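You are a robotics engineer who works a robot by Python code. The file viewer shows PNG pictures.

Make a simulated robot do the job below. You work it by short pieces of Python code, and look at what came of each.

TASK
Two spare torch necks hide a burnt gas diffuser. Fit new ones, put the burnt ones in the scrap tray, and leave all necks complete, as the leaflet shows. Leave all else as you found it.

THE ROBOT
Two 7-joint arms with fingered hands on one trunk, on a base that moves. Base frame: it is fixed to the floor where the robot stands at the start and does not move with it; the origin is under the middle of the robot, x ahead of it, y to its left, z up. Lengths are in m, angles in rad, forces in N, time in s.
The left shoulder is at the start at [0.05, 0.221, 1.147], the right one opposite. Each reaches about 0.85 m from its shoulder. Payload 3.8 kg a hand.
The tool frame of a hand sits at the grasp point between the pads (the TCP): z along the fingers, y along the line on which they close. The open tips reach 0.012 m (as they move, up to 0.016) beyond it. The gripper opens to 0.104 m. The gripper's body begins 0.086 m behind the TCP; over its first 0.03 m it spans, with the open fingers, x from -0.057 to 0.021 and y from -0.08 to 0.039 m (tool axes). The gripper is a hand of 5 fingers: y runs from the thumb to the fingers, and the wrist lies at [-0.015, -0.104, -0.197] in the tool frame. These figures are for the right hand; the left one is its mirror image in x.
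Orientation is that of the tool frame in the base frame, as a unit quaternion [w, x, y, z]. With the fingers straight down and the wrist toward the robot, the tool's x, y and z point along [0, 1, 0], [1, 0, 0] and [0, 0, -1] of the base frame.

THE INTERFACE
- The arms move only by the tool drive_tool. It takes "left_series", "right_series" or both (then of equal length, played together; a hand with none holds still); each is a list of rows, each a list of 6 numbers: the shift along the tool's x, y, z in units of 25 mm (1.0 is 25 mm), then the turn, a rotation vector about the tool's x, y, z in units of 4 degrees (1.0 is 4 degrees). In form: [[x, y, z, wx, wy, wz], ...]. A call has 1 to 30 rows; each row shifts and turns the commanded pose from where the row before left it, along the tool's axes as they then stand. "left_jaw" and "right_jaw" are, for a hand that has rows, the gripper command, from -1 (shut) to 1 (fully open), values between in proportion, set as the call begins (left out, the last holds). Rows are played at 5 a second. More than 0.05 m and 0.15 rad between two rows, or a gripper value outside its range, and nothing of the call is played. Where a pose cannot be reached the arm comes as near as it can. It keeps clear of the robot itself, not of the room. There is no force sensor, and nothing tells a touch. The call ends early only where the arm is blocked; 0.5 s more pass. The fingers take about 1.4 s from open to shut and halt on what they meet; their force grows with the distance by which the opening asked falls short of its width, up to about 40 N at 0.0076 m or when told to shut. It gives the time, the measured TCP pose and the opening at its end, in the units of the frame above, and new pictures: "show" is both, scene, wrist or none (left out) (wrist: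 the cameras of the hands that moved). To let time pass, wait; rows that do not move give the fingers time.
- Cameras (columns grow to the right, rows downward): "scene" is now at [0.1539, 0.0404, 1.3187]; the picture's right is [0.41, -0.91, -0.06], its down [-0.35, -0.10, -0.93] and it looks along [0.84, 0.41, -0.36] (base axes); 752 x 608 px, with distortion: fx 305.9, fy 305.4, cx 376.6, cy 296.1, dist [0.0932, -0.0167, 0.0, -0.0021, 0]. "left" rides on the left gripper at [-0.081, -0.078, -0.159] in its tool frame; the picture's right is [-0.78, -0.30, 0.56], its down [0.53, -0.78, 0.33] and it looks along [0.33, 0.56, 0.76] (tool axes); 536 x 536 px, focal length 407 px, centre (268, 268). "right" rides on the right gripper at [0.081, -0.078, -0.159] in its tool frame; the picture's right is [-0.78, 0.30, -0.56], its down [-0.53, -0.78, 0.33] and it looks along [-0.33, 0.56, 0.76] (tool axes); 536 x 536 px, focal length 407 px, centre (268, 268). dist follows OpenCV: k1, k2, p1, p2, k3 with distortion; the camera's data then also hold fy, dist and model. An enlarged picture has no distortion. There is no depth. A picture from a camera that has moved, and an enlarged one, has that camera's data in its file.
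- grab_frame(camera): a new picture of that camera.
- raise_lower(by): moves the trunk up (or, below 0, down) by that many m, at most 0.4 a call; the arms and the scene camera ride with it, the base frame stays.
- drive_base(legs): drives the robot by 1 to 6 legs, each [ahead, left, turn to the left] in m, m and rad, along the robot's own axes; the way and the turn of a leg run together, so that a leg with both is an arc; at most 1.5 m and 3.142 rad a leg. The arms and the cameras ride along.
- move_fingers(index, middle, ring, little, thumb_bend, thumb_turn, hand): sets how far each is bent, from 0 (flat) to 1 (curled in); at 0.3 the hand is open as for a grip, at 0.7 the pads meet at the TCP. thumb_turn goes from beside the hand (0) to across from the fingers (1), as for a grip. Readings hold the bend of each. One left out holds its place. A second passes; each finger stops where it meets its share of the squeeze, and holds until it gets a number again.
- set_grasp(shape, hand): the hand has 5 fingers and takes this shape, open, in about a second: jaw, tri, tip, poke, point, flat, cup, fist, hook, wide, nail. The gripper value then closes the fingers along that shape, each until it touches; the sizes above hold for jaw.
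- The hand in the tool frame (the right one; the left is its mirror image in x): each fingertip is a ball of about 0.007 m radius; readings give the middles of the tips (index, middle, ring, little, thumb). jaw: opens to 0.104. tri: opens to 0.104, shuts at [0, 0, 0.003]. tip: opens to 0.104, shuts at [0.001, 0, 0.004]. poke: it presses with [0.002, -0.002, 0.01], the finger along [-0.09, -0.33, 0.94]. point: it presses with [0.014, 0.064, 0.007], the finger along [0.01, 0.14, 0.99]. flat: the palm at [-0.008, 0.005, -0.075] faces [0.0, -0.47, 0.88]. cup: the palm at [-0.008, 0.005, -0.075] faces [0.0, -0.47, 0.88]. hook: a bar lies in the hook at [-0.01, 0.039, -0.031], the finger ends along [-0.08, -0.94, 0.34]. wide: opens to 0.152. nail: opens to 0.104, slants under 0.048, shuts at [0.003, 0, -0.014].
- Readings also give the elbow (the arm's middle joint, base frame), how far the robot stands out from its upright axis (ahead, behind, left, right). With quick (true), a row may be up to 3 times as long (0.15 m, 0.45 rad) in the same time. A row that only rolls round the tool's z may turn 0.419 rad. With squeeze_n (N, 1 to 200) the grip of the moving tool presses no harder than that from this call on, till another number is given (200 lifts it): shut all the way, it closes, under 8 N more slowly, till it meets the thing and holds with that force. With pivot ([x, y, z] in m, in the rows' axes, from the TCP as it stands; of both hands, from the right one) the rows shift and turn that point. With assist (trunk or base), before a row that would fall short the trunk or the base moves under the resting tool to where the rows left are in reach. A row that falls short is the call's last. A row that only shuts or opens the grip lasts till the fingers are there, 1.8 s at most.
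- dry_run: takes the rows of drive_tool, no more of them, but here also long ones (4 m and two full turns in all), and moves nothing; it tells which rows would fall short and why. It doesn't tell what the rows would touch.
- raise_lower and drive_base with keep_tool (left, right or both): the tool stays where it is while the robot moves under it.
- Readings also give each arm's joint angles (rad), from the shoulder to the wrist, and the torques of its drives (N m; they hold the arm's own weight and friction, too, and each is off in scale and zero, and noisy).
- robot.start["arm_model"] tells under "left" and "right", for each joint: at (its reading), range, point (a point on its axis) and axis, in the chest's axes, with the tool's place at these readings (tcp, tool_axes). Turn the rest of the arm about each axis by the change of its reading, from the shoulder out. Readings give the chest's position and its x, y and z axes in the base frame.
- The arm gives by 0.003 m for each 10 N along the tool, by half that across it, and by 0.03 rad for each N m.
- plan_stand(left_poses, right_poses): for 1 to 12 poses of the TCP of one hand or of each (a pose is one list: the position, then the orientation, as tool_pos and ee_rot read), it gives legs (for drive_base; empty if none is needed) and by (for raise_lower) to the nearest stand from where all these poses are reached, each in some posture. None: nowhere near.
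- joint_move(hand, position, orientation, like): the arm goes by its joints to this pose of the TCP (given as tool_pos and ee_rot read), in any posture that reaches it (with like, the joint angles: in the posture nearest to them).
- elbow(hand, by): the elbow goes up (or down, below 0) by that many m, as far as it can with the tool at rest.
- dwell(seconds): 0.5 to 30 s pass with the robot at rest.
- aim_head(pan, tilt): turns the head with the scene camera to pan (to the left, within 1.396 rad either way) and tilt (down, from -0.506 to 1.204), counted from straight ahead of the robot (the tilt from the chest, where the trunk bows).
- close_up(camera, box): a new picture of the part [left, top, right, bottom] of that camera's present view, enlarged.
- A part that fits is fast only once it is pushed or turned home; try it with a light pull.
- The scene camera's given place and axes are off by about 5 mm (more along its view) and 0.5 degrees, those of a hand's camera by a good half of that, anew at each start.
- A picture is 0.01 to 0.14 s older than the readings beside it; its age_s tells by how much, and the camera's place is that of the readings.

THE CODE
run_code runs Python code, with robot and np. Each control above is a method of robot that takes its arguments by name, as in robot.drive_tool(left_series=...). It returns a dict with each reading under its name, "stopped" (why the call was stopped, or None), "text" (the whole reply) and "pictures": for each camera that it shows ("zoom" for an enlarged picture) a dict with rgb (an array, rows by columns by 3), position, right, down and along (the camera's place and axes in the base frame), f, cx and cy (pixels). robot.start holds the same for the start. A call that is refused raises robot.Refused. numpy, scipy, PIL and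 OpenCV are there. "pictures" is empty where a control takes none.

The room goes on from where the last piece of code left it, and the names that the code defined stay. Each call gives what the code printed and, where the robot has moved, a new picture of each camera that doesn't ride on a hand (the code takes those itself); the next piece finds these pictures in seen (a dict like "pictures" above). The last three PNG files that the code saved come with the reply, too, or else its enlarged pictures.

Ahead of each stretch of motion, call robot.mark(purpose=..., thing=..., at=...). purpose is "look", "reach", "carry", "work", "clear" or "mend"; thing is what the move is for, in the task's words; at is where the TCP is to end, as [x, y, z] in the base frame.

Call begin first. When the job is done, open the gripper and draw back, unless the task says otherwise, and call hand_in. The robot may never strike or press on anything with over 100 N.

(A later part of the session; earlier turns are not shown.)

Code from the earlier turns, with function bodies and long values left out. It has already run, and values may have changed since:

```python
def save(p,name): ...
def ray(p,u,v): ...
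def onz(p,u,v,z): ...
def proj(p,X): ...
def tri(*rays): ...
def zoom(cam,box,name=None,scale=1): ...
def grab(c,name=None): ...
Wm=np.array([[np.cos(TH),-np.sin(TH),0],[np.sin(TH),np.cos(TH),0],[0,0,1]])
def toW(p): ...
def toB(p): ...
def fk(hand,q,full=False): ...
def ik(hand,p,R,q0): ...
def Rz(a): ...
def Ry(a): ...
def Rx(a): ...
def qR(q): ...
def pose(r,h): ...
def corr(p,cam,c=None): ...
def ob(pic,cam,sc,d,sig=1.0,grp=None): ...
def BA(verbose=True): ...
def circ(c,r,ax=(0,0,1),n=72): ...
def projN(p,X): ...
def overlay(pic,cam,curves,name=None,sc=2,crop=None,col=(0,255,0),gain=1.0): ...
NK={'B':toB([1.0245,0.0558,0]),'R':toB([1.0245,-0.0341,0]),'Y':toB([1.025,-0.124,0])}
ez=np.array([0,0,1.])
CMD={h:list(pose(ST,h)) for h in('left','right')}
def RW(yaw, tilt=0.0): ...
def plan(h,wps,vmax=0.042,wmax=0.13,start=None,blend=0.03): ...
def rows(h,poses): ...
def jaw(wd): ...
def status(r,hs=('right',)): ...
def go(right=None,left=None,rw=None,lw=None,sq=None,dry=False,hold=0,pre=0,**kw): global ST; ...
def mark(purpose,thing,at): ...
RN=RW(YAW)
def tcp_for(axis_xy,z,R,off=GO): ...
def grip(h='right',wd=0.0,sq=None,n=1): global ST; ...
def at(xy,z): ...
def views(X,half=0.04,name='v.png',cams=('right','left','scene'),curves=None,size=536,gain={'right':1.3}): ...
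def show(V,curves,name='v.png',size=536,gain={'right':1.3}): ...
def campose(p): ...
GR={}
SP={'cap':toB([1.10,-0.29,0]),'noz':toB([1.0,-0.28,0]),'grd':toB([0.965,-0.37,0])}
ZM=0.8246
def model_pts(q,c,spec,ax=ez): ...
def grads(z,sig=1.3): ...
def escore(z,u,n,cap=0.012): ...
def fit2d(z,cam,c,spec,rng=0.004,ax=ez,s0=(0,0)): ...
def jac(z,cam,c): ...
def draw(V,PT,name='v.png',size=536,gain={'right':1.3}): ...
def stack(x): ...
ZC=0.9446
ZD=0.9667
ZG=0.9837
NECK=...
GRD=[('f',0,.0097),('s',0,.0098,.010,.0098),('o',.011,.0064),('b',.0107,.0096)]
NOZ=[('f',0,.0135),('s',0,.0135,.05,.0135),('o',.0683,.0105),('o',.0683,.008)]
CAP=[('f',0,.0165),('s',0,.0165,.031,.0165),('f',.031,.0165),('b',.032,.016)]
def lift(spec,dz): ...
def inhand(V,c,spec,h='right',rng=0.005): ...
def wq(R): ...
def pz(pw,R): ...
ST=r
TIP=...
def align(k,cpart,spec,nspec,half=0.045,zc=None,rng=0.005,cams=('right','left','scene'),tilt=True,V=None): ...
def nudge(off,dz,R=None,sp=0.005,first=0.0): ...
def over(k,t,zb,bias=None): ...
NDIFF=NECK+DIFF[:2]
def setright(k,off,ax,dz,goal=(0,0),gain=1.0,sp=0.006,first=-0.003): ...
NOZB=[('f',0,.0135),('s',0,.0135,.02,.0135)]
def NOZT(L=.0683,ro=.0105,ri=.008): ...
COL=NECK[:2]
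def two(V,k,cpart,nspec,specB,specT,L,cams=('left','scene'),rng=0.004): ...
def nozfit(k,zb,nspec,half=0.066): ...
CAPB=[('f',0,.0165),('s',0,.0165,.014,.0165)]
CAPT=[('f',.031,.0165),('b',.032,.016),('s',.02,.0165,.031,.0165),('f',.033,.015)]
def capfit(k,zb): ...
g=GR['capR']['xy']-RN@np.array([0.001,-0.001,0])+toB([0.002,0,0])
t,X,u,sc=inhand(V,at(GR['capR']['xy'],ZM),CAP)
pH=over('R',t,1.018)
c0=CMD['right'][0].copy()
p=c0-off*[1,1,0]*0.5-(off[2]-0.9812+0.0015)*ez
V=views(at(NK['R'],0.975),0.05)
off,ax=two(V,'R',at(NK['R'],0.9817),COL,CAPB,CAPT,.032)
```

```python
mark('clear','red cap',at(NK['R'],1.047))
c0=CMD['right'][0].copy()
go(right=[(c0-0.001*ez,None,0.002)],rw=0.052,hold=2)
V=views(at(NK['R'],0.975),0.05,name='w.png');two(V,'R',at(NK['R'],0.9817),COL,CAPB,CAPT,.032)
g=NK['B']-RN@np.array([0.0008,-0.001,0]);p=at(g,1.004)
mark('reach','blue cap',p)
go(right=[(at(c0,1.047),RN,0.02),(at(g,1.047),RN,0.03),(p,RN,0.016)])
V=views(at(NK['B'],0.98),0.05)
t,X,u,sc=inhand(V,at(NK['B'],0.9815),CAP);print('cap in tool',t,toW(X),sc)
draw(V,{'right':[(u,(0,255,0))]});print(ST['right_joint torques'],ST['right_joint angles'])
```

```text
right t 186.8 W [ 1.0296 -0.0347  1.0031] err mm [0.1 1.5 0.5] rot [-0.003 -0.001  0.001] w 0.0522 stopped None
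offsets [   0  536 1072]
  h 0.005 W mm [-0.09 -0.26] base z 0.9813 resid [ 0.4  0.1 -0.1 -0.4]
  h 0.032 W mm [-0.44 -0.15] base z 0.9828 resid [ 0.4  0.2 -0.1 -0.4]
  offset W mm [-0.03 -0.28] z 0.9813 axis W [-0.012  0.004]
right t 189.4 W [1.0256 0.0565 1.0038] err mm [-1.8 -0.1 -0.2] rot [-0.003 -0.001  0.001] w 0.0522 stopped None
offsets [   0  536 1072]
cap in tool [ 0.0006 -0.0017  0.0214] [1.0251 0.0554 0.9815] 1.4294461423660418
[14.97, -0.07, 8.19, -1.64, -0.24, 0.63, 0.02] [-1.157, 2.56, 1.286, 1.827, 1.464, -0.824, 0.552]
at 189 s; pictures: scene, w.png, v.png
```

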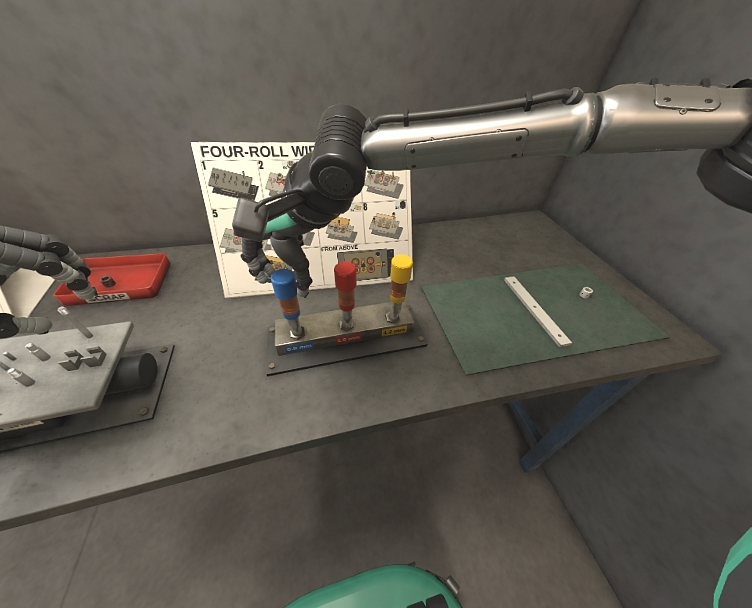

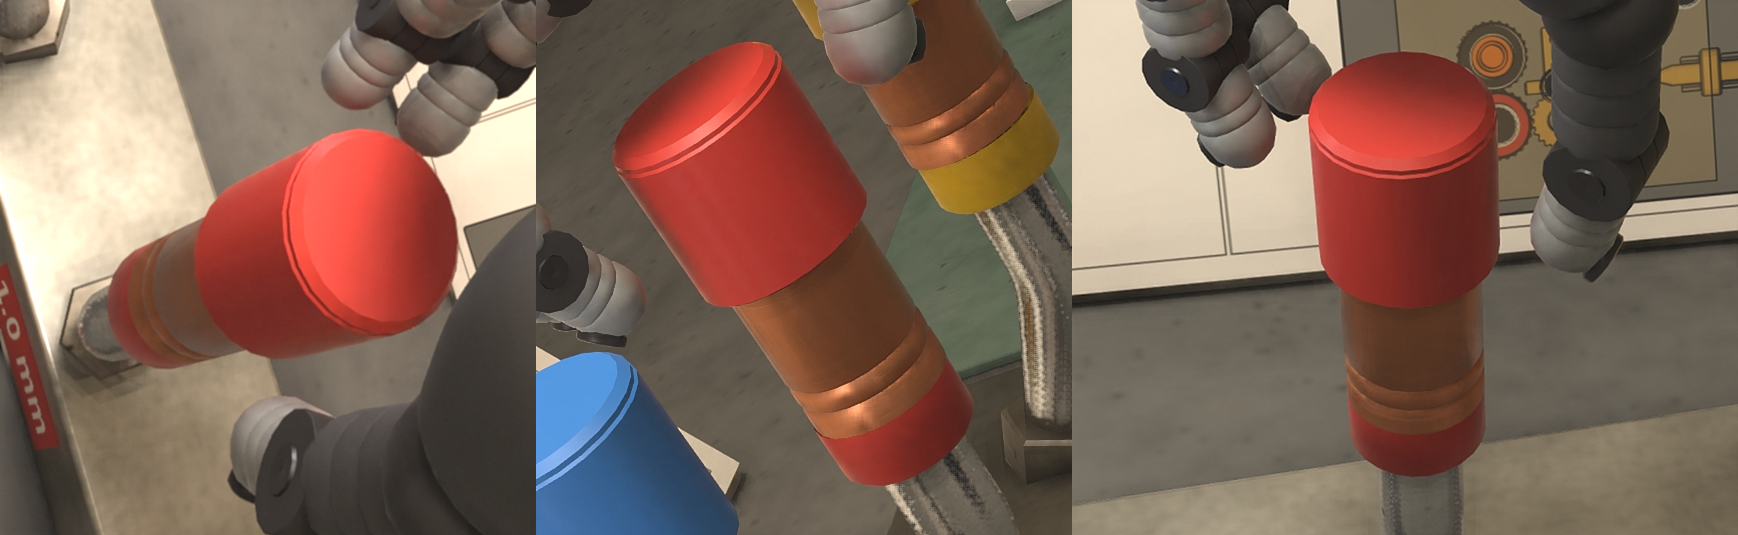

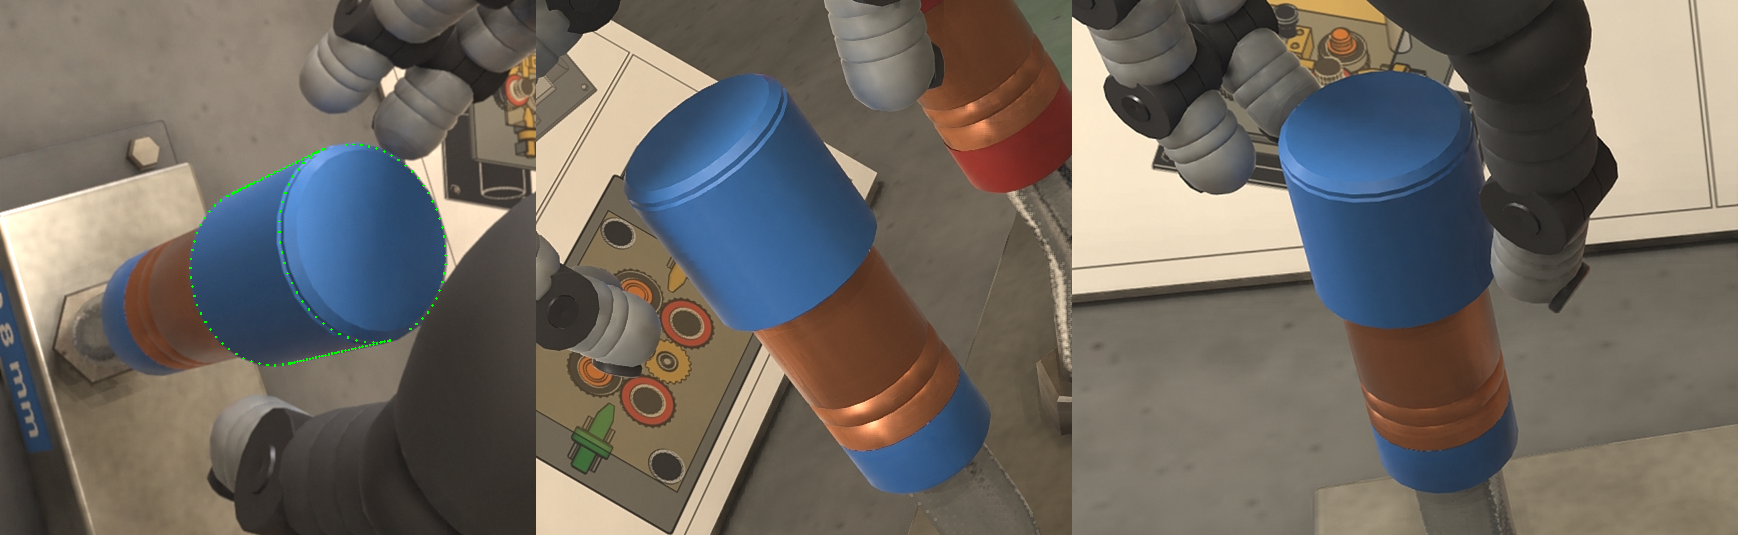

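```python
print(toW(ST['right_elbow']))
c0=CMD['right'][0].copy()
r=go(right=[(at(c0,1.08),RN,0.012),(at(c0,0.978),RN,0.012)],dry=True)
r=go(right=[(at(c0,1.06),RN,0.02),(at(0.2*c0+0.8*SP['cap'],1.055),RN,0.04),(at(SP['cap'],0.85),RN)],dry=True)
r=go(right=[(c0+toB([0.004,0.005,0]),RN,0.004),(at(c0+toB([0.004,0.005,0]),1.075),RW(0.8,0.04),0.012),(at(c0+toB([-0.004,0.005,0]),0.978),RW(0.8,-0.04),0.012)],dry=True)
```

```text
[ 0.8183 -0.3192  1.2507]
17 rows: right hand would fall short: row 16 (row 16: joint 1, 2 at its end (1 is at the shoulder); short by 0.011 m and 0.0 rad; another posture of the arm reaches the last pose; with assist the robot looks for a place from which the rows are in reach)
right fingertips at the last pose, as now bent (base frame): [[0.977, 0.374, 0.974], [0.993, 0.366, 0.974], [0.988, 0.323, 1.033], [0.998, 0.317, 1.04], [0.954, 0.311, 0.975]]
17 rows: every row is in reach
right fingertips at the last pose, as now bent (base frame): [[1.144, 0.062, 0.847], [1.16, 0.053, 0.847], [1.155, 0.01, 0.906], [1.165, 0.004, 0.913], [1.121, -0.002, 0.848]]
17 rows: right hand would fall short: row 2, 15, 16 (row 2: joint 1, 2 at its end (1 is at the shoulder); short by 0.005 m and 0.0 rad; another posture of the arm reaches the last pose; with assist the robot looks for a place from which the rows are in reach)
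right fingertips at the last pose, as now bent (base frame): [[0.972, 0.378, 0.973], [0.988, 0.369, 0.973], [0.984, 0.329, 1.034], [0.995, 0.323, 1.041], [0.949, 0.314, 0.977]]
at 189 s; pictures: scene
```

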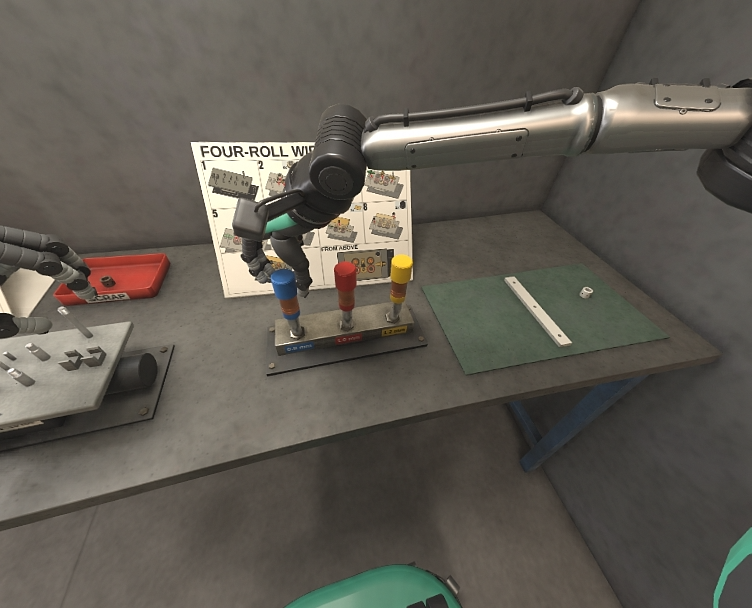

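```python
grip(sq=18)
zc=ZM+0.0220;p=at(SP['cap'],zc);mark('carry','blue cap',p);c0=CMD['right'][0].copy()
go(right=[(at(c0,1.04),RN,0.01),(at(c0,1.06),RN,0.02),(at(0.22*c0+0.78*SP['cap'],1.058),RN,0.042),(at(SP['cap'],0.96),RN),(at(SP['cap'],zc+0.02),RN,0.035),(p,RN,0.007)])
print(ST['right_fingertips'],ST['right_joint torques'],ST['right_joint angles'],toW(ST['right_elbow']))
V=views(at(SP['cap'],ZM+0.015),0.05,cams=('right','scene'))
```

```text
right t 191.6 W [1.0255 0.0564 1.0039] err mm [-1.8 -0.2 -0.1] rot [-0.003 -0.001  0.001] w 0.025 stopped None
 tips [0.0087, 0.0194, 0.0033] [-0.0086, 0.0197, 0.0029] [0.0007, -0.0209, 0.0025]
right t 196.9 W [ 1.0988 -0.2911  0.8486] err mm [-1.2 -1.1  2. ] rot [-0.003 -0.001  0.001] w 0.0245 stopped None
[[0.0087, 0.0194, 0.0033], [-0.0084, 0.019, 0.0035], [-0.0243, -0.005, -0.0649], [-0.0365, -0.0062, -0.071], [0.0007, -0.0209, 0.0025]] [14.16, 3.25, 6.83, -2.36, 0.36, 0.33, 0.02] [-1.18, 2.192, 0.7, 1.339, 2.602, -0.55, -1.08] [ 0.7544 -0.4105  1.2101]
offsets [  0 536]
at 197 s; pictures: scene, v.png
```

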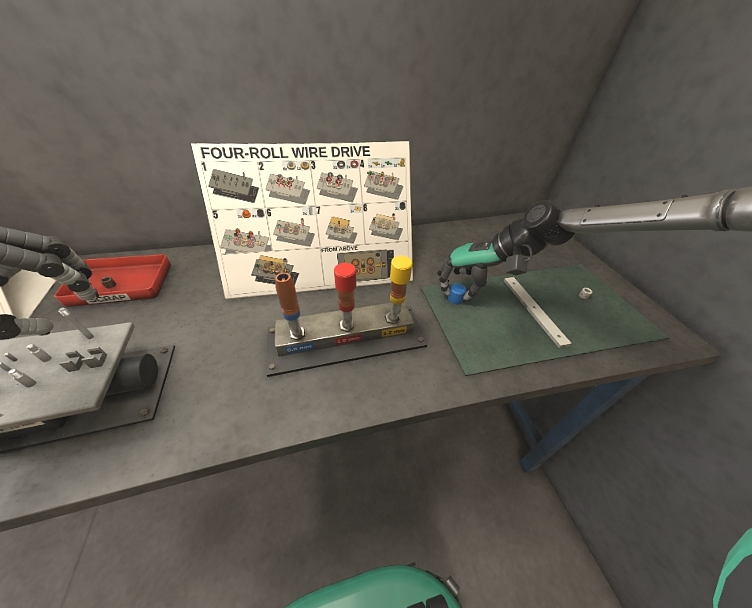

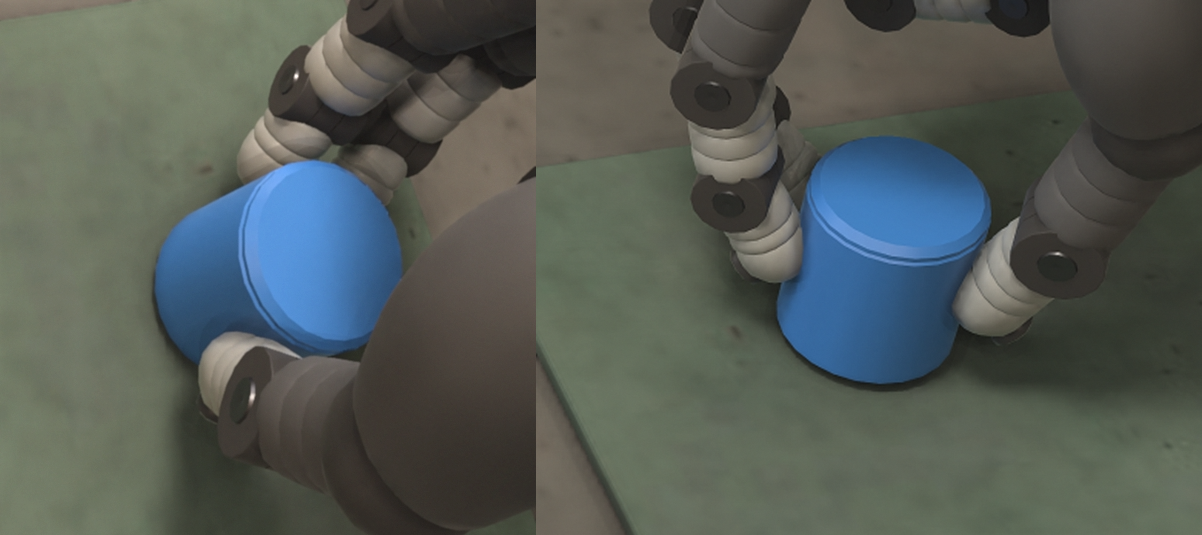

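```python
go(right=[(CMD['right'][0]-0.0015*ez,None,0.002)])
mark('clear','blue cap',at(SP['cap'],0.9))
grip(wd=0.05)
V=views(at(SP['cap'],ZM+0.015),0.05,cams=('right','scene'))
t,X,u,sc=inhand(V,at(SP['cap'],ZM),CAP);print('cap in tool',t,toW(X),sc);GR['capB']=dict(xy=X*[1,1,0])
cp=np.array(ST['chest position']);Cc=np.array(ST['chest axes']).T
def ikB(p,R,q0): return ik('right',Cc.T@(p-cp),Cc.T@R,np.array(q0))
def fkW(q):
    p,R,pts,_=fk('right',q,True);return toW(cp+Cc@p),Wm.T@Cc@R,np.array([toW(cp+Cc@x) for x in pts])
qn=np.array(ST['right_joint angles']);print(fkW(qn)[0])
for a,b in [((1.1,-0.29,0.93),(1.05,-0.22,1.08)),((1.08,-0.27,1.09),(1.027,0.056,1.09))]:
    qa,e,_=ikB(toB(a),RN,qn);qb,e2,_=ikB(toB(b),RN,[0.9,0.5,-0.6,1.9,1.0,-1.6,0]);print(np.round(qa,2),np.round(qb,2),e,e2)
    for s in np.linspace(0,1,9):
        p,R,pts=fkW(qa+s*(qb-qa));print('  ',np.round(p,3),'z-axis',np.round(R[:,2],2),'elbow',np.round(pts[3],2),'wrist',np.round(pts[5],2))
```

```text
right t 197.8 W [ 1.0993 -0.29    0.8461] err mm [-0.7 -0.   1. ] rot [-0.003 -0.001 -0.001] w 0.0245 stopped None
right t 199.5 W [ 1.0992 -0.2902  0.846 ] err mm [-0.8 -0.2  0.9] rot [-0.002  0.001 -0.001] w 0.0499 stopped None
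 tips [0.0089, 0.0317, 0.0046] [-0.0097, 0.0318, 0.0046] [0.0003, -0.0329, 0.0034]
offsets [  0 536]
cap in tool [ 0.0007 -0.0014  0.0223] [ 1.0989 -0.2901  0.8246] 1.3341782214232427
[ 1.0995 -0.2906  0.8461]
[-0.92  2.18  0.59  1.42  2.55 -0.66 -0.95] [ 0.96  0.77 -0.24  1.73  1.27 -1.72 -0.28] 2.3721034659700894e-06 2.018424166513117e-06
   [ 1.1  -0.29  0.93] z-axis [ 0. -0. -1.] elbow [ 0.74 -0.42  1.25] wrist [ 1.04 -0.38  1.13]
   [ 1.071 -0.364  0.972] z-axis [-0.   -0.03 -1.  ] elbow [ 0.68 -0.44  1.26] wrist [ 1.   -0.44  1.17]
   [ 1.034 -0.412  0.991] z-axis [-0.02 -0.01 -1.  ] elbow [ 0.64 -0.47  1.24] wrist [ 0.96 -0.48  1.19]
   [ 1.005 -0.43   0.992] z-axis [-0.05  0.03 -1.  ] elbow [ 0.61 -0.48  1.2 ] wrist [ 0.94 -0.51  1.19]
   [ 0.99  -0.421  0.985] z-axis [-0.07  0.08 -0.99] elbow [ 0.6  -0.48  1.15] wrist [ 0.92 -0.51  1.18]
   [ 0.994 -0.39   0.983] z-axis [-0.09  0.12 -0.99] elbow [ 0.61 -0.47  1.11] wrist [ 0.93 -0.48  1.18]
   [ 1.011 -0.342  0.994] z-axis [-0.09  0.12 -0.99] elbow [ 0.65 -0.45  1.07] wrist [ 0.96 -0.44  1.19]
   [ 1.033 -0.283  1.026] z-axis [-0.07  0.08 -0.99] elbow [ 0.7  -0.42  1.06] wrist [ 0.98 -0.38  1.22]
   [ 1.05 -0.22  1.08] z-axis [ 0. -0. -1.] elbow [ 0.75 -0.38  1.06] wrist [ 0.99 -0.31  1.28]
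[-0.51  2.18  0.54  1.51  2.47 -0.91 -0.7 ] [ 1.19  0.24 -0.67  1.77  0.91 -1.72  0.22] 5.190298423094885e-06 1.8967383842231624e-06
   [ 1.08 -0.27  1.09] z-axis [ 0. -0. -1.] elbow [ 0.7  -0.42  1.31] wrist [ 1.02 -0.36  1.29]
   [ 1.041 -0.364  1.08 ] z-axis [-0.04  0.02 -1.  ] elbow [ 0.64 -0.45  1.28] wrist [ 0.97 -0.44  1.28]
   [ 1.004 -0.408  1.041] z-axis [-0.09  0.1  -0.99] elbow [ 0.61 -0.47  1.22] wrist [ 0.94 -0.49  1.24]
   [ 0.987 -0.398  0.991] z-axis [-0.15  0.2  -0.97] elbow [ 0.6  -0.48  1.15] wrist [ 0.93 -0.49  1.18]
   [ 0.995 -0.345  0.952] z-axis [-0.21  0.26 -0.94] elbow [ 0.62 -0.46  1.09] wrist [ 0.95 -0.45  1.14]
   [ 1.017 -0.259  0.942] z-axis [-0.26  0.27 -0.93] elbow [ 0.67 -0.42  1.04] wrist [ 0.98 -0.38  1.13]
   [ 1.039 -0.155  0.965] z-axis [-0.25  0.22 -0.94] elbow [ 0.73 -0.37  1.02] wrist [ 1.01 -0.27  1.15]
   [ 1.046 -0.047  1.018] z-axis [-0.17  0.11 -0.98] elbow [ 0.79 -0.31  1.03] wrist [ 1.01 -0.15  1.21]
   [1.027 0.056 1.09 ] z-axis [ 0. -0. -1.] elbow [ 0.83 -0.24  1.07] wrist [ 0.96 -0.03  1.29]
at 200 s; pictures: scene, v.png
```

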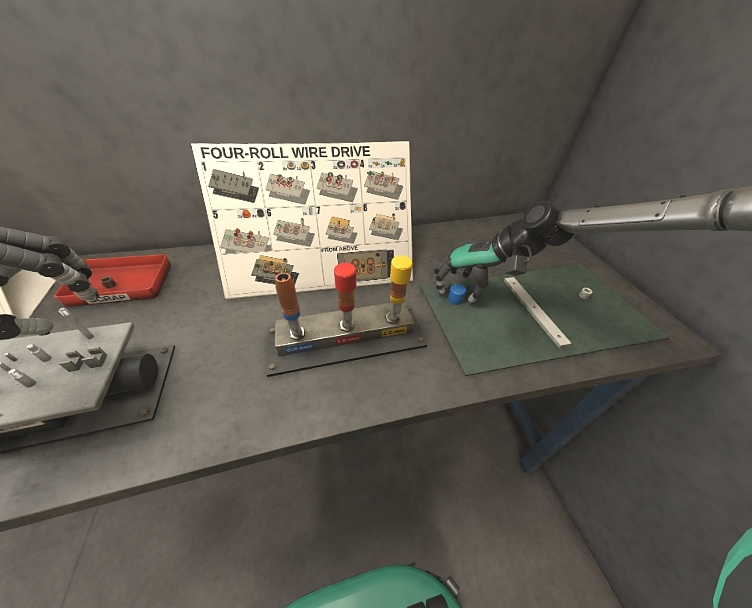

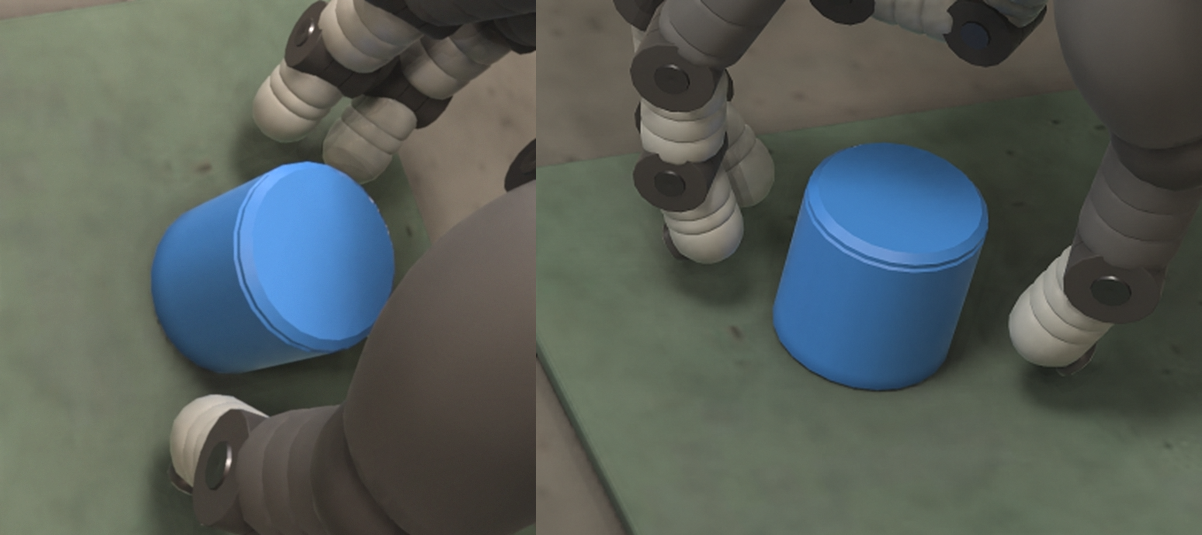

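```python
g=NK['B']-RN@np.array([0.0012,-0.001,0]);p=at(g,0.988);mark('reach','nozzle of the blue neck',p)
go(right=[(at(SP['cap'],0.93),RN,0.025)])
pj=toB([1.05,-0.23,1.07]);qb,e,_=ikB(pj,RN,[0.96,0.77,-0.24,1.73,1.27,-1.72,-0.28])
r=robot.joint_move(hand='right',position=[float(x) for x in pj],orientation=wq(RN),like=[float(x) for x in qb]);ST=r
CMD['right']=[pj,RN];status(r);print(r['right_joint angles'],toW(r['right_elbow']))
r=go(right=[(at(g,1.06),RN),(at(g,1.025),RN,0.025),(p,RN,0.018)],dry=True)
```

```text
right t 200.9 W [ 1.0988 -0.2891  0.9316] err mm [-1.2  0.9  1.6] rot [ 0.    -0.    -0.001] w 0.0499 stopped None
right t 204.7 W [ 1.0507 -0.2288  1.0703] err mm [0.7 1.2 0.3] rot [ 0.002 -0.001 -0.003] w 0.05 stopped None
[0.988, 0.913, -0.374, 1.733, 1.396, -1.583, -0.274] [ 0.7315 -0.4053  1.0818]
12 rows: every row is in reach
right fingertips at the last pose, as now bent (base frame): [[0.978, 0.374, 0.984], [0.994, 0.365, 0.984], [0.99, 0.323, 1.043], [0.999, 0.316, 1.05], [0.956, 0.312, 0.985]]
at 205 s; pictures: scene
```

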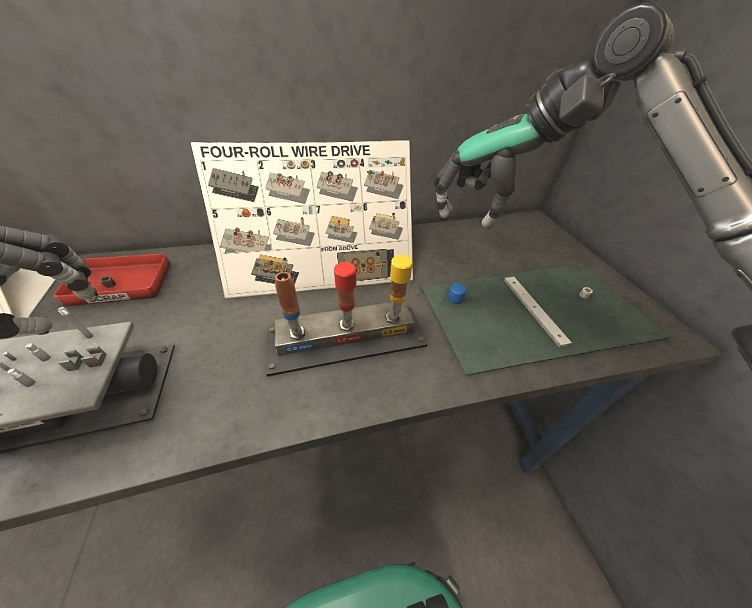

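```python
go(right=[(at(g,1.06),RN),(at(g,1.025),RN,0.025),(p,RN,0.018)])
V=views(at(NK['B'],0.98),0.05)
t,X,u,sc=inhand(V,at(NK['B'],ZC),NOZ);print('nozzle in tool',t,toW(X),sc)
draw(V,{'right':[(u,(0,255,0))]});print(ST['right_joint torques'],ST['right_joint angles'],toW(ST['right_elbow']))
V2=views(at(NK['B'],0.98),0.05,name='w.png',cams=('left','scene'));o_,AXBb=two(V2,'B',at(NK['B'],0.9452),COL,NOZB,NOZT(),.0683)
```

```text
right t 207.4 W [1.028  0.0558 0.9893] err mm [ 0.3 -0.5  1.3] rot [ 0.003 -0.002 -0.003] w 0.05 stopped None
offsets [   0  536 1072]
nozzle in tool [ 0.0019 -0.0013  0.0473] [1.0268 0.0564 0.9446] 1.506550371613667
[13.94, -0.2, 6.74, 3.51, -0.2, 0.82, -0.03] [1.068, 0.401, -0.85, 1.824, 0.895, -1.461, 0.258] [ 0.8069 -0.2785  1.0385]
offsets [  0 536]
  h 0.005 W mm [ 0.08 -0.06] base z 0.945 resid [ 0.1  0.  -0.  -0.1]
  h 0.0683 W mm [ 0.7  -0.23] base z 0.9444 resid [ 0.2  0.1 -0.  -0.2]
  offset W mm [ 0.03 -0.04] z 0.945 axis W [ 0.01  -0.003]
at 207 s; pictures: scene, w.png, v.png
```

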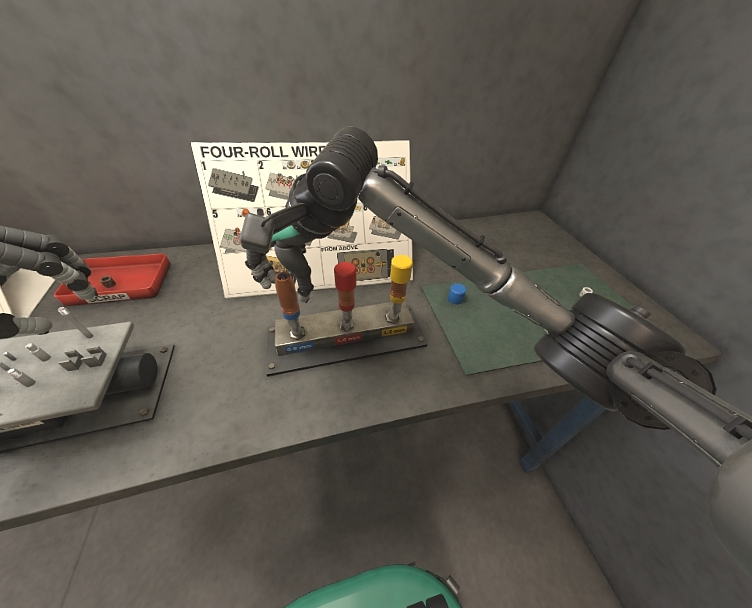

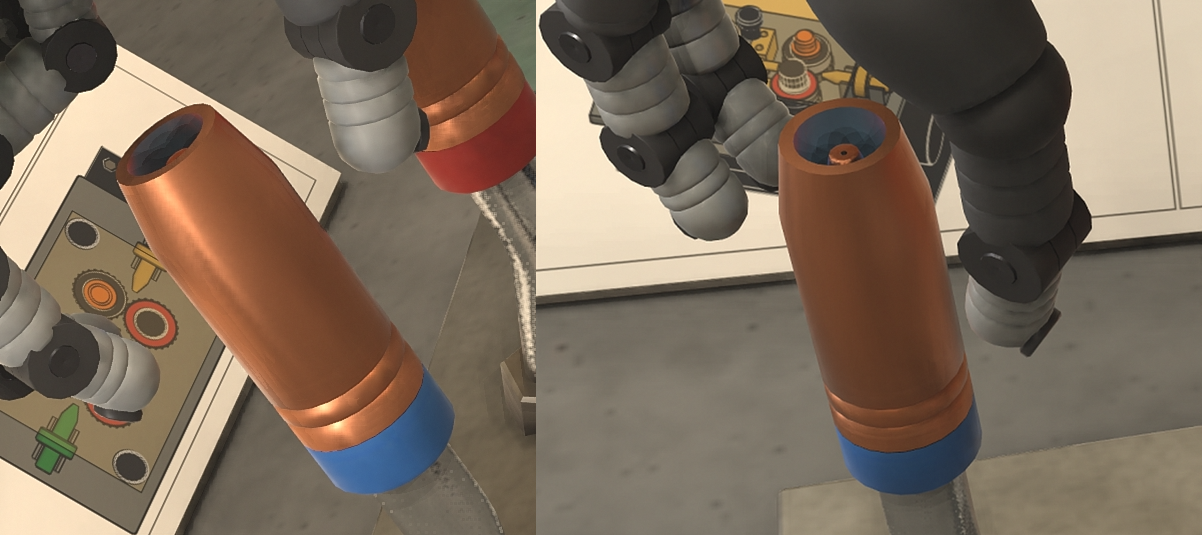

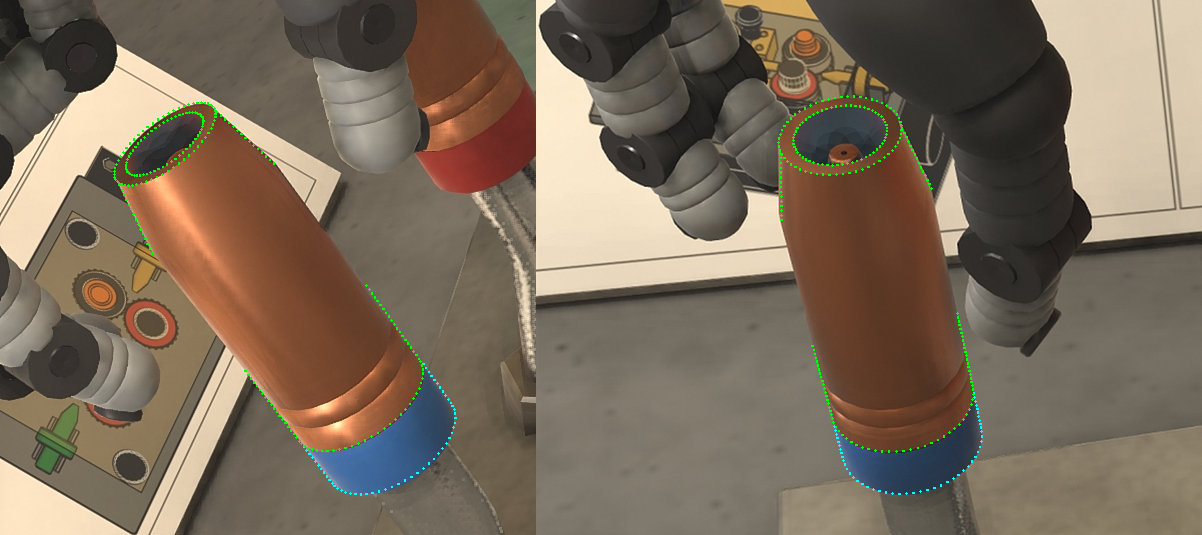

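```python
AXB=toB([0.008,-0.003,0])
grip(sq=24);print(ST['right_joint torques'])
off,ax,V=nozfit('B',0.9455,COL)
c0=CMD['right'][0].copy();c1=c0-(off*[1,1,0]+ax*[1,1,0]*0.04);mark('work','nozzle of the blue neck',c1+0.082*ez)
go(right=[(c1+0.011*ez,None,0.004),(c1+0.04*ez,None,0.009),(c1+0.082*ez,None,0.014)])
print(ST['right_fingertips'],ST['right_joint torques'],ST['right_joint angles'])
V=views(at(NK['B'],1.0),0.07)
```

```text
right t 209.1 W [1.0278 0.056  0.9895] err mm [ 0.2 -0.3  1.5] rot [ 0.002 -0.001 -0.003] w 0.0175 stopped None
 tips [0.0091, 0.0162, 0.0045] [-0.009, 0.0146, 0.0043] [-0.0001, -0.0187, 0.003]
[14.17, -0.05, 6.67, 3.39, -0.21, 0.86, 0.02]
offsets [   0  536 1072]
  h 0.005 W mm [ 0.07 -0.07] base z 0.945 resid [ 0.1  0.1 -0.  -0.2]
  h 0.0683 W mm [0.41 0.04] base z 0.9446 resid [ 0.2  0.1 -0.  -0.2]
  offset W mm [ 0.04 -0.08] z 0.945 axis W [0.005 0.002]
right t 211.8 W [1.0285 0.0545 1.0707] err mm [ 0.8 -1.7  0.7] rot [ 0.002 -0.001 -0.003] w 0.0147 stopped None
[[0.0091, 0.0162, 0.0045], [-0.009, 0.0146, 0.0043], [-0.0241, -0.0049, -0.0656], [-0.0362, -0.006, -0.07], [-0.0004, -0.0182, 0.0038]] [14.79, -1.17, 6.45, 2.9, -0.26, 0.74, 0.04] [1.225, 0.34, -0.78, 1.784, 0.986, -1.609, 0.278]
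offsets [   0  536 1072]
at 212 s; pictures: scene, v.png
```

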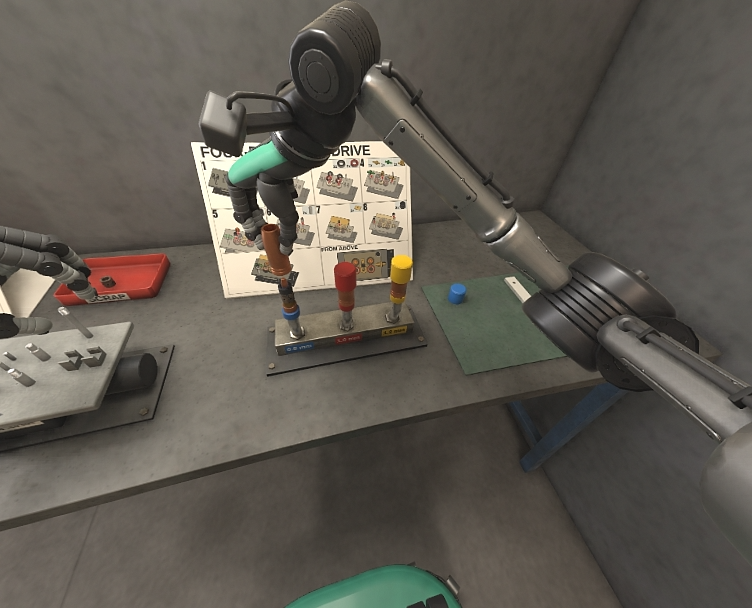

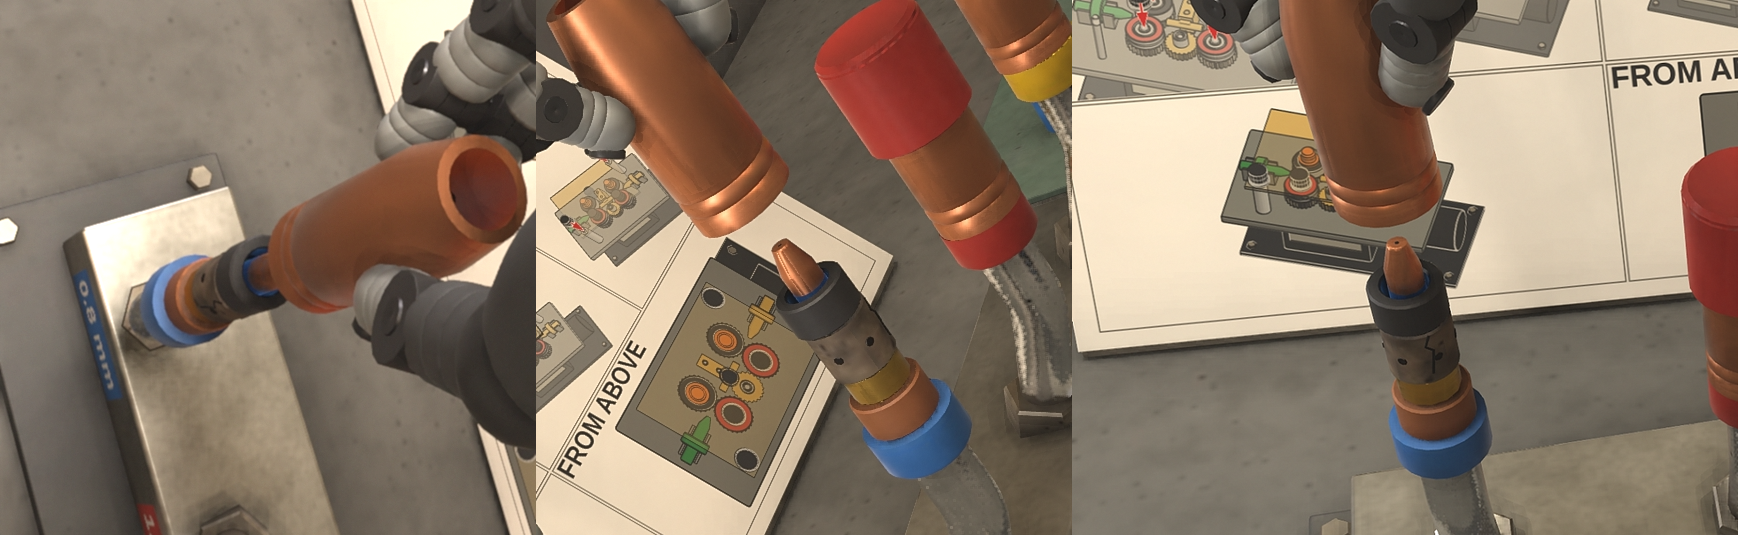

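```python
zn=ZM+0.0438;p=at(SP['noz'],zn);mark('carry','nozzle of the blue neck',p);c0=CMD['right'][0].copy()
go(right=[(at(0.9*c0+0.1*SP['noz'],1.086),RN,0.03),(at(0.22*c0+0.78*SP['noz'],1.083),RN),(at(SP['noz'],0.99),RN),(at(SP['noz'],zn+0.02),RN,0.035),(p,RN,0.007)])
print(ST['right_fingertips'],ST['right_joint torques'],ST['right_joint angles'],toW(ST['right_elbow']))
V=views(at(SP['noz'],ZM+0.03),0.055)
```

```text
right t 215.5 W [ 1.0005 -0.2798  0.8698] err mm [0.5 0.2 1.4] rot [-0.003 -0.001 -0.005] w 0.0147 stopped None
[[0.0091, 0.0162, 0.0045], [-0.009, 0.0146, 0.0043], [-0.0241, -0.0049, -0.0656], [-0.0362, -0.006, -0.07], [-0.0004, -0.0182, 0.0038]] [9.61, 9.35, 7.51, 3.44, 0.45, 0.7, 0.0] [0.216, 0.995, -0.082, 1.834, 1.347, -1.192, -0.552] [ 0.6185 -0.4307  1.0236]
offsets [   0  536 1072]
at 216 s; pictures: scene, v.png
```

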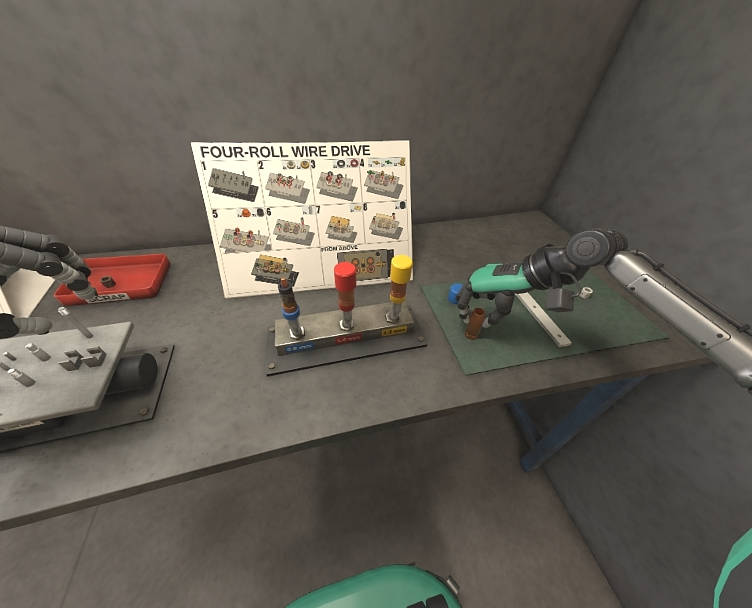

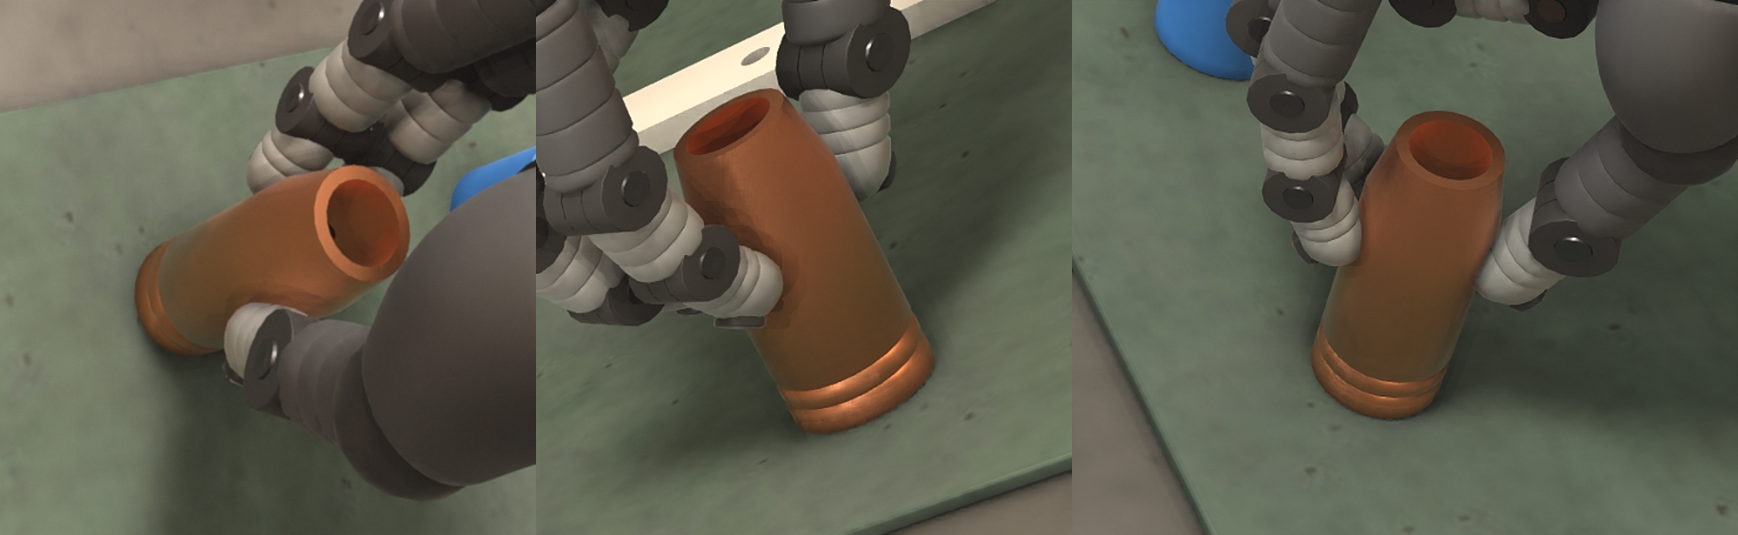

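```python
mark('clear','nozzle of the blue neck',at(SP['noz'],0.93))
grip(wd=0.042)
Vn=views(at(SP['noz'],ZM+0.03),0.055,name='w.png',cams=('right','scene'))
t,X,u,sc=inhand(Vn,at(SP['noz'],ZM),NOZ);print('nozzle in tool',t,toW(X),sc);GR['nozB']=dict(xy=X*[1,1,0])
g=NK['B']-RN@np.array([0.0003,-0.002,0]);p=at(g,0.9945);mark('reach','guard ring of the blue neck',p)
go(right=[(at(SP['noz'],0.93),RN,0.025),(at(0.85*SP['noz']+0.15*g,1.05),RN),(at(g,1.055),RN),(at(g,1.02),RN,0.02),(p,RN,0.014)])
V=views(at(NK['B'],0.98),0.04)
t,X,u,sc=inhand(V,at(NK['B'],ZG),GRD+lift(NECK,ZD-ZG));print('guard in tool',t,toW(X),sc)
draw(V,{'right':[(u,(0,255,0))]});print(ST['right_joint angles'])
```

```text
right t 217.2 W [ 1.0006 -0.2798  0.8696] err mm [0.6 0.2 1.2] rot [-0.003 -0.001 -0.005] w 0.0401 stopped None
 tips [0.0089, 0.0282, 0.0052] [-0.0082, 0.0282, 0.0039] [0.0002, -0.0291, 0.0031]
offsets [  0 536]
nozzle in tool [ 0.0033 -0.0039  0.0447] [ 0.9953 -0.2797  0.8246] 1.2747866012111784
right t 221.2 W [1.0306 0.059  0.9972] err mm [2.9 1.4 2.7] rot [-0.003 -0.001 -0.005] w 0.0401 stopped None
offsets [   0  536 1072]
guard in tool [ 0.0011 -0.0042  0.0124] [1.0262 0.0558 0.9837] 1.1065373776727705
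[1.07, 0.372, -0.831, 1.813, 0.88, -1.491, 0.25]
at 221 s; pictures: scene, w.png, v.png
```

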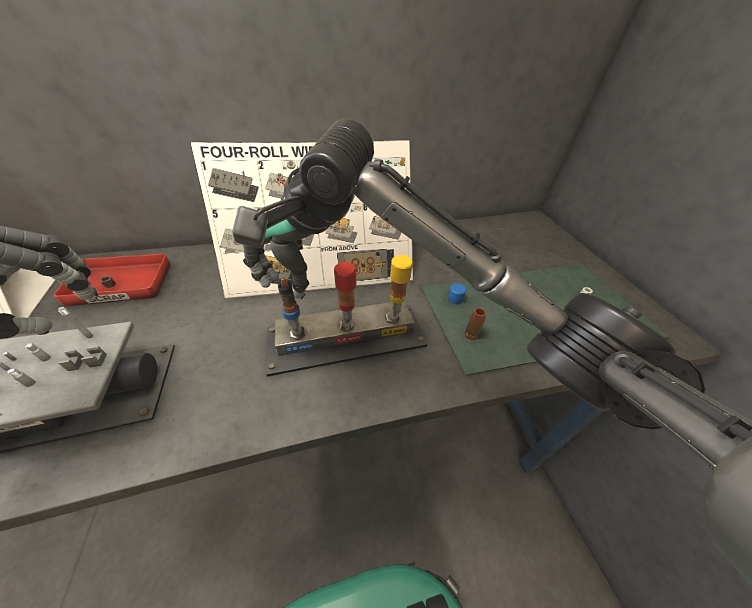

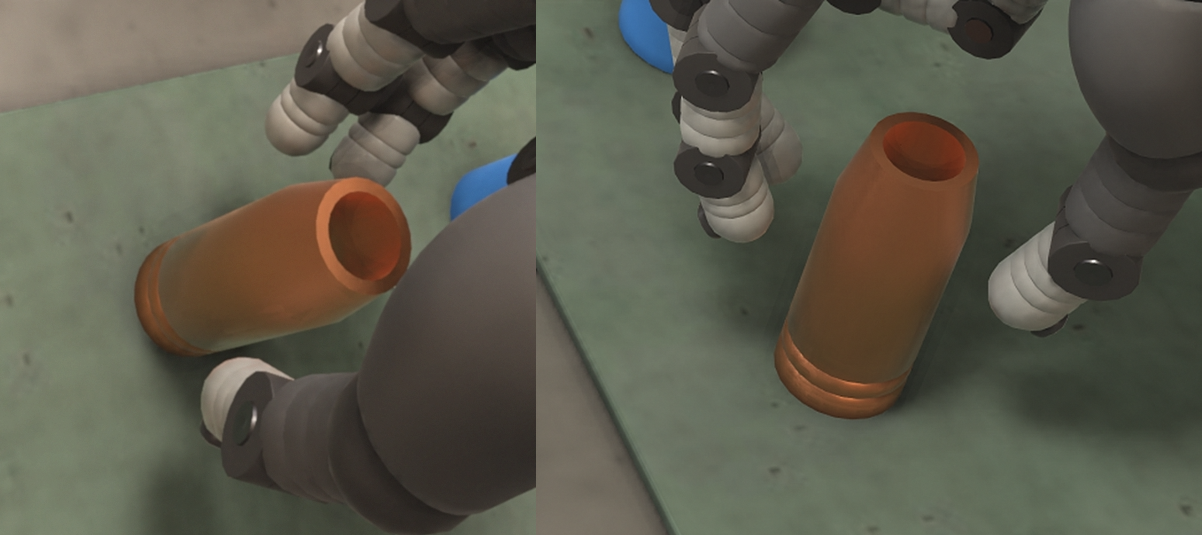

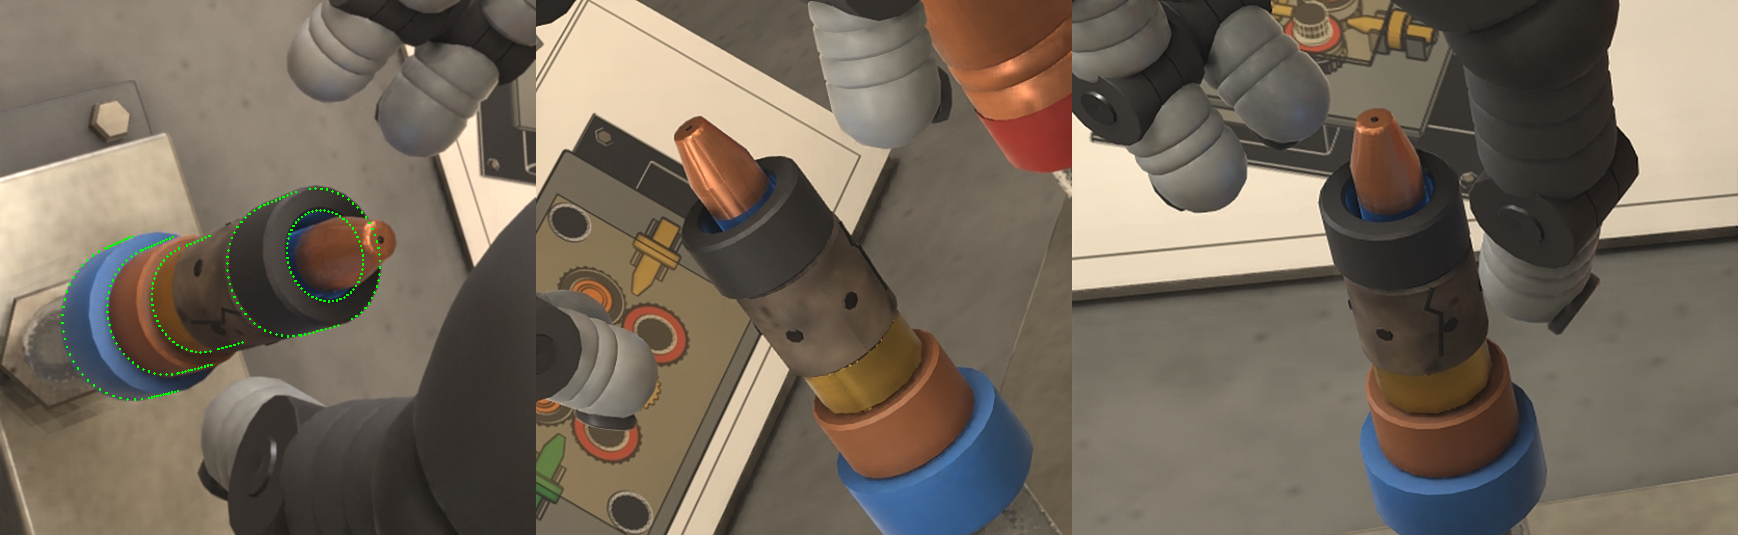

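```python
go(right=[(CMD['right'][0]+RN@np.array([0.0005,-0.0016,0.0011]),RN,0.003)],rw=0.0,sq=10,hold=4);print(ST['right_fingertips'])
V=views(at(NK['B'],0.985),0.035,name='w.png')
c0=CMD['right'][0].copy();mark('work','guard ring of the blue neck',c0+0.036*ez)
go(right=[(c0+0.036*ez,RN,0.008)]);print(ST['right_fingertips'])
off,ax,V=align('B',at(NK['B'],1.02),GRD,NDIFF+TIP[1:2],half=0.055,tilt=False)
t,X,u,sc=inhand(V,at(NK['B'],0)+off,GRD);print('guard in tool',t)
```

```text
right t 223.7 W [1.0257 0.0575 0.9945] err mm [-0.5  0.6  1.1] rot [-0.003 -0.001 -0.005] w 0.0064 stopped None
[[0.0094, 0.0091, 0.0043], [-0.0084, 0.0124, 0.0044], [-0.0252, -0.0066, -0.0632], [-0.0359, -0.0069, -0.0696], [-0.0033, -0.0148, 0.0039]]
offsets [   0  536 1072]
right t 225.4 W [1.027  0.0568 1.0307] err mm [ 0.8 -0.   1.3] rot [-0.001 -0.002 -0.005] w 0.0064 stopped None
[[0.0094, 0.0091, 0.0043], [-0.0078, 0.0114, 0.0049], [-0.0248, -0.0042, -0.0664], [-0.0365, -0.0056, -0.0698], [0.0004, -0.0166, 0.0039]]
offsets [   0  536 1072]
  right scores 1.27 1.0 neck shift mm [-0.2 -0.1]
  left scores 1.35 0.94 neck shift mm [-2.  -0.3]
  scene scores 1.35 0.89 neck shift mm [ 0.1 -0.6]
  resid mm [ 0.2 -0.2 -0.  -0.1  0.1  0.3]
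  offset W mm [ 0.69 -0.52] z 1.0179 axis W [0. 0.]
guard in tool [-0.0005 -0.001   0.0127]
at 225 s; pictures: scene, w.png, v.png
```

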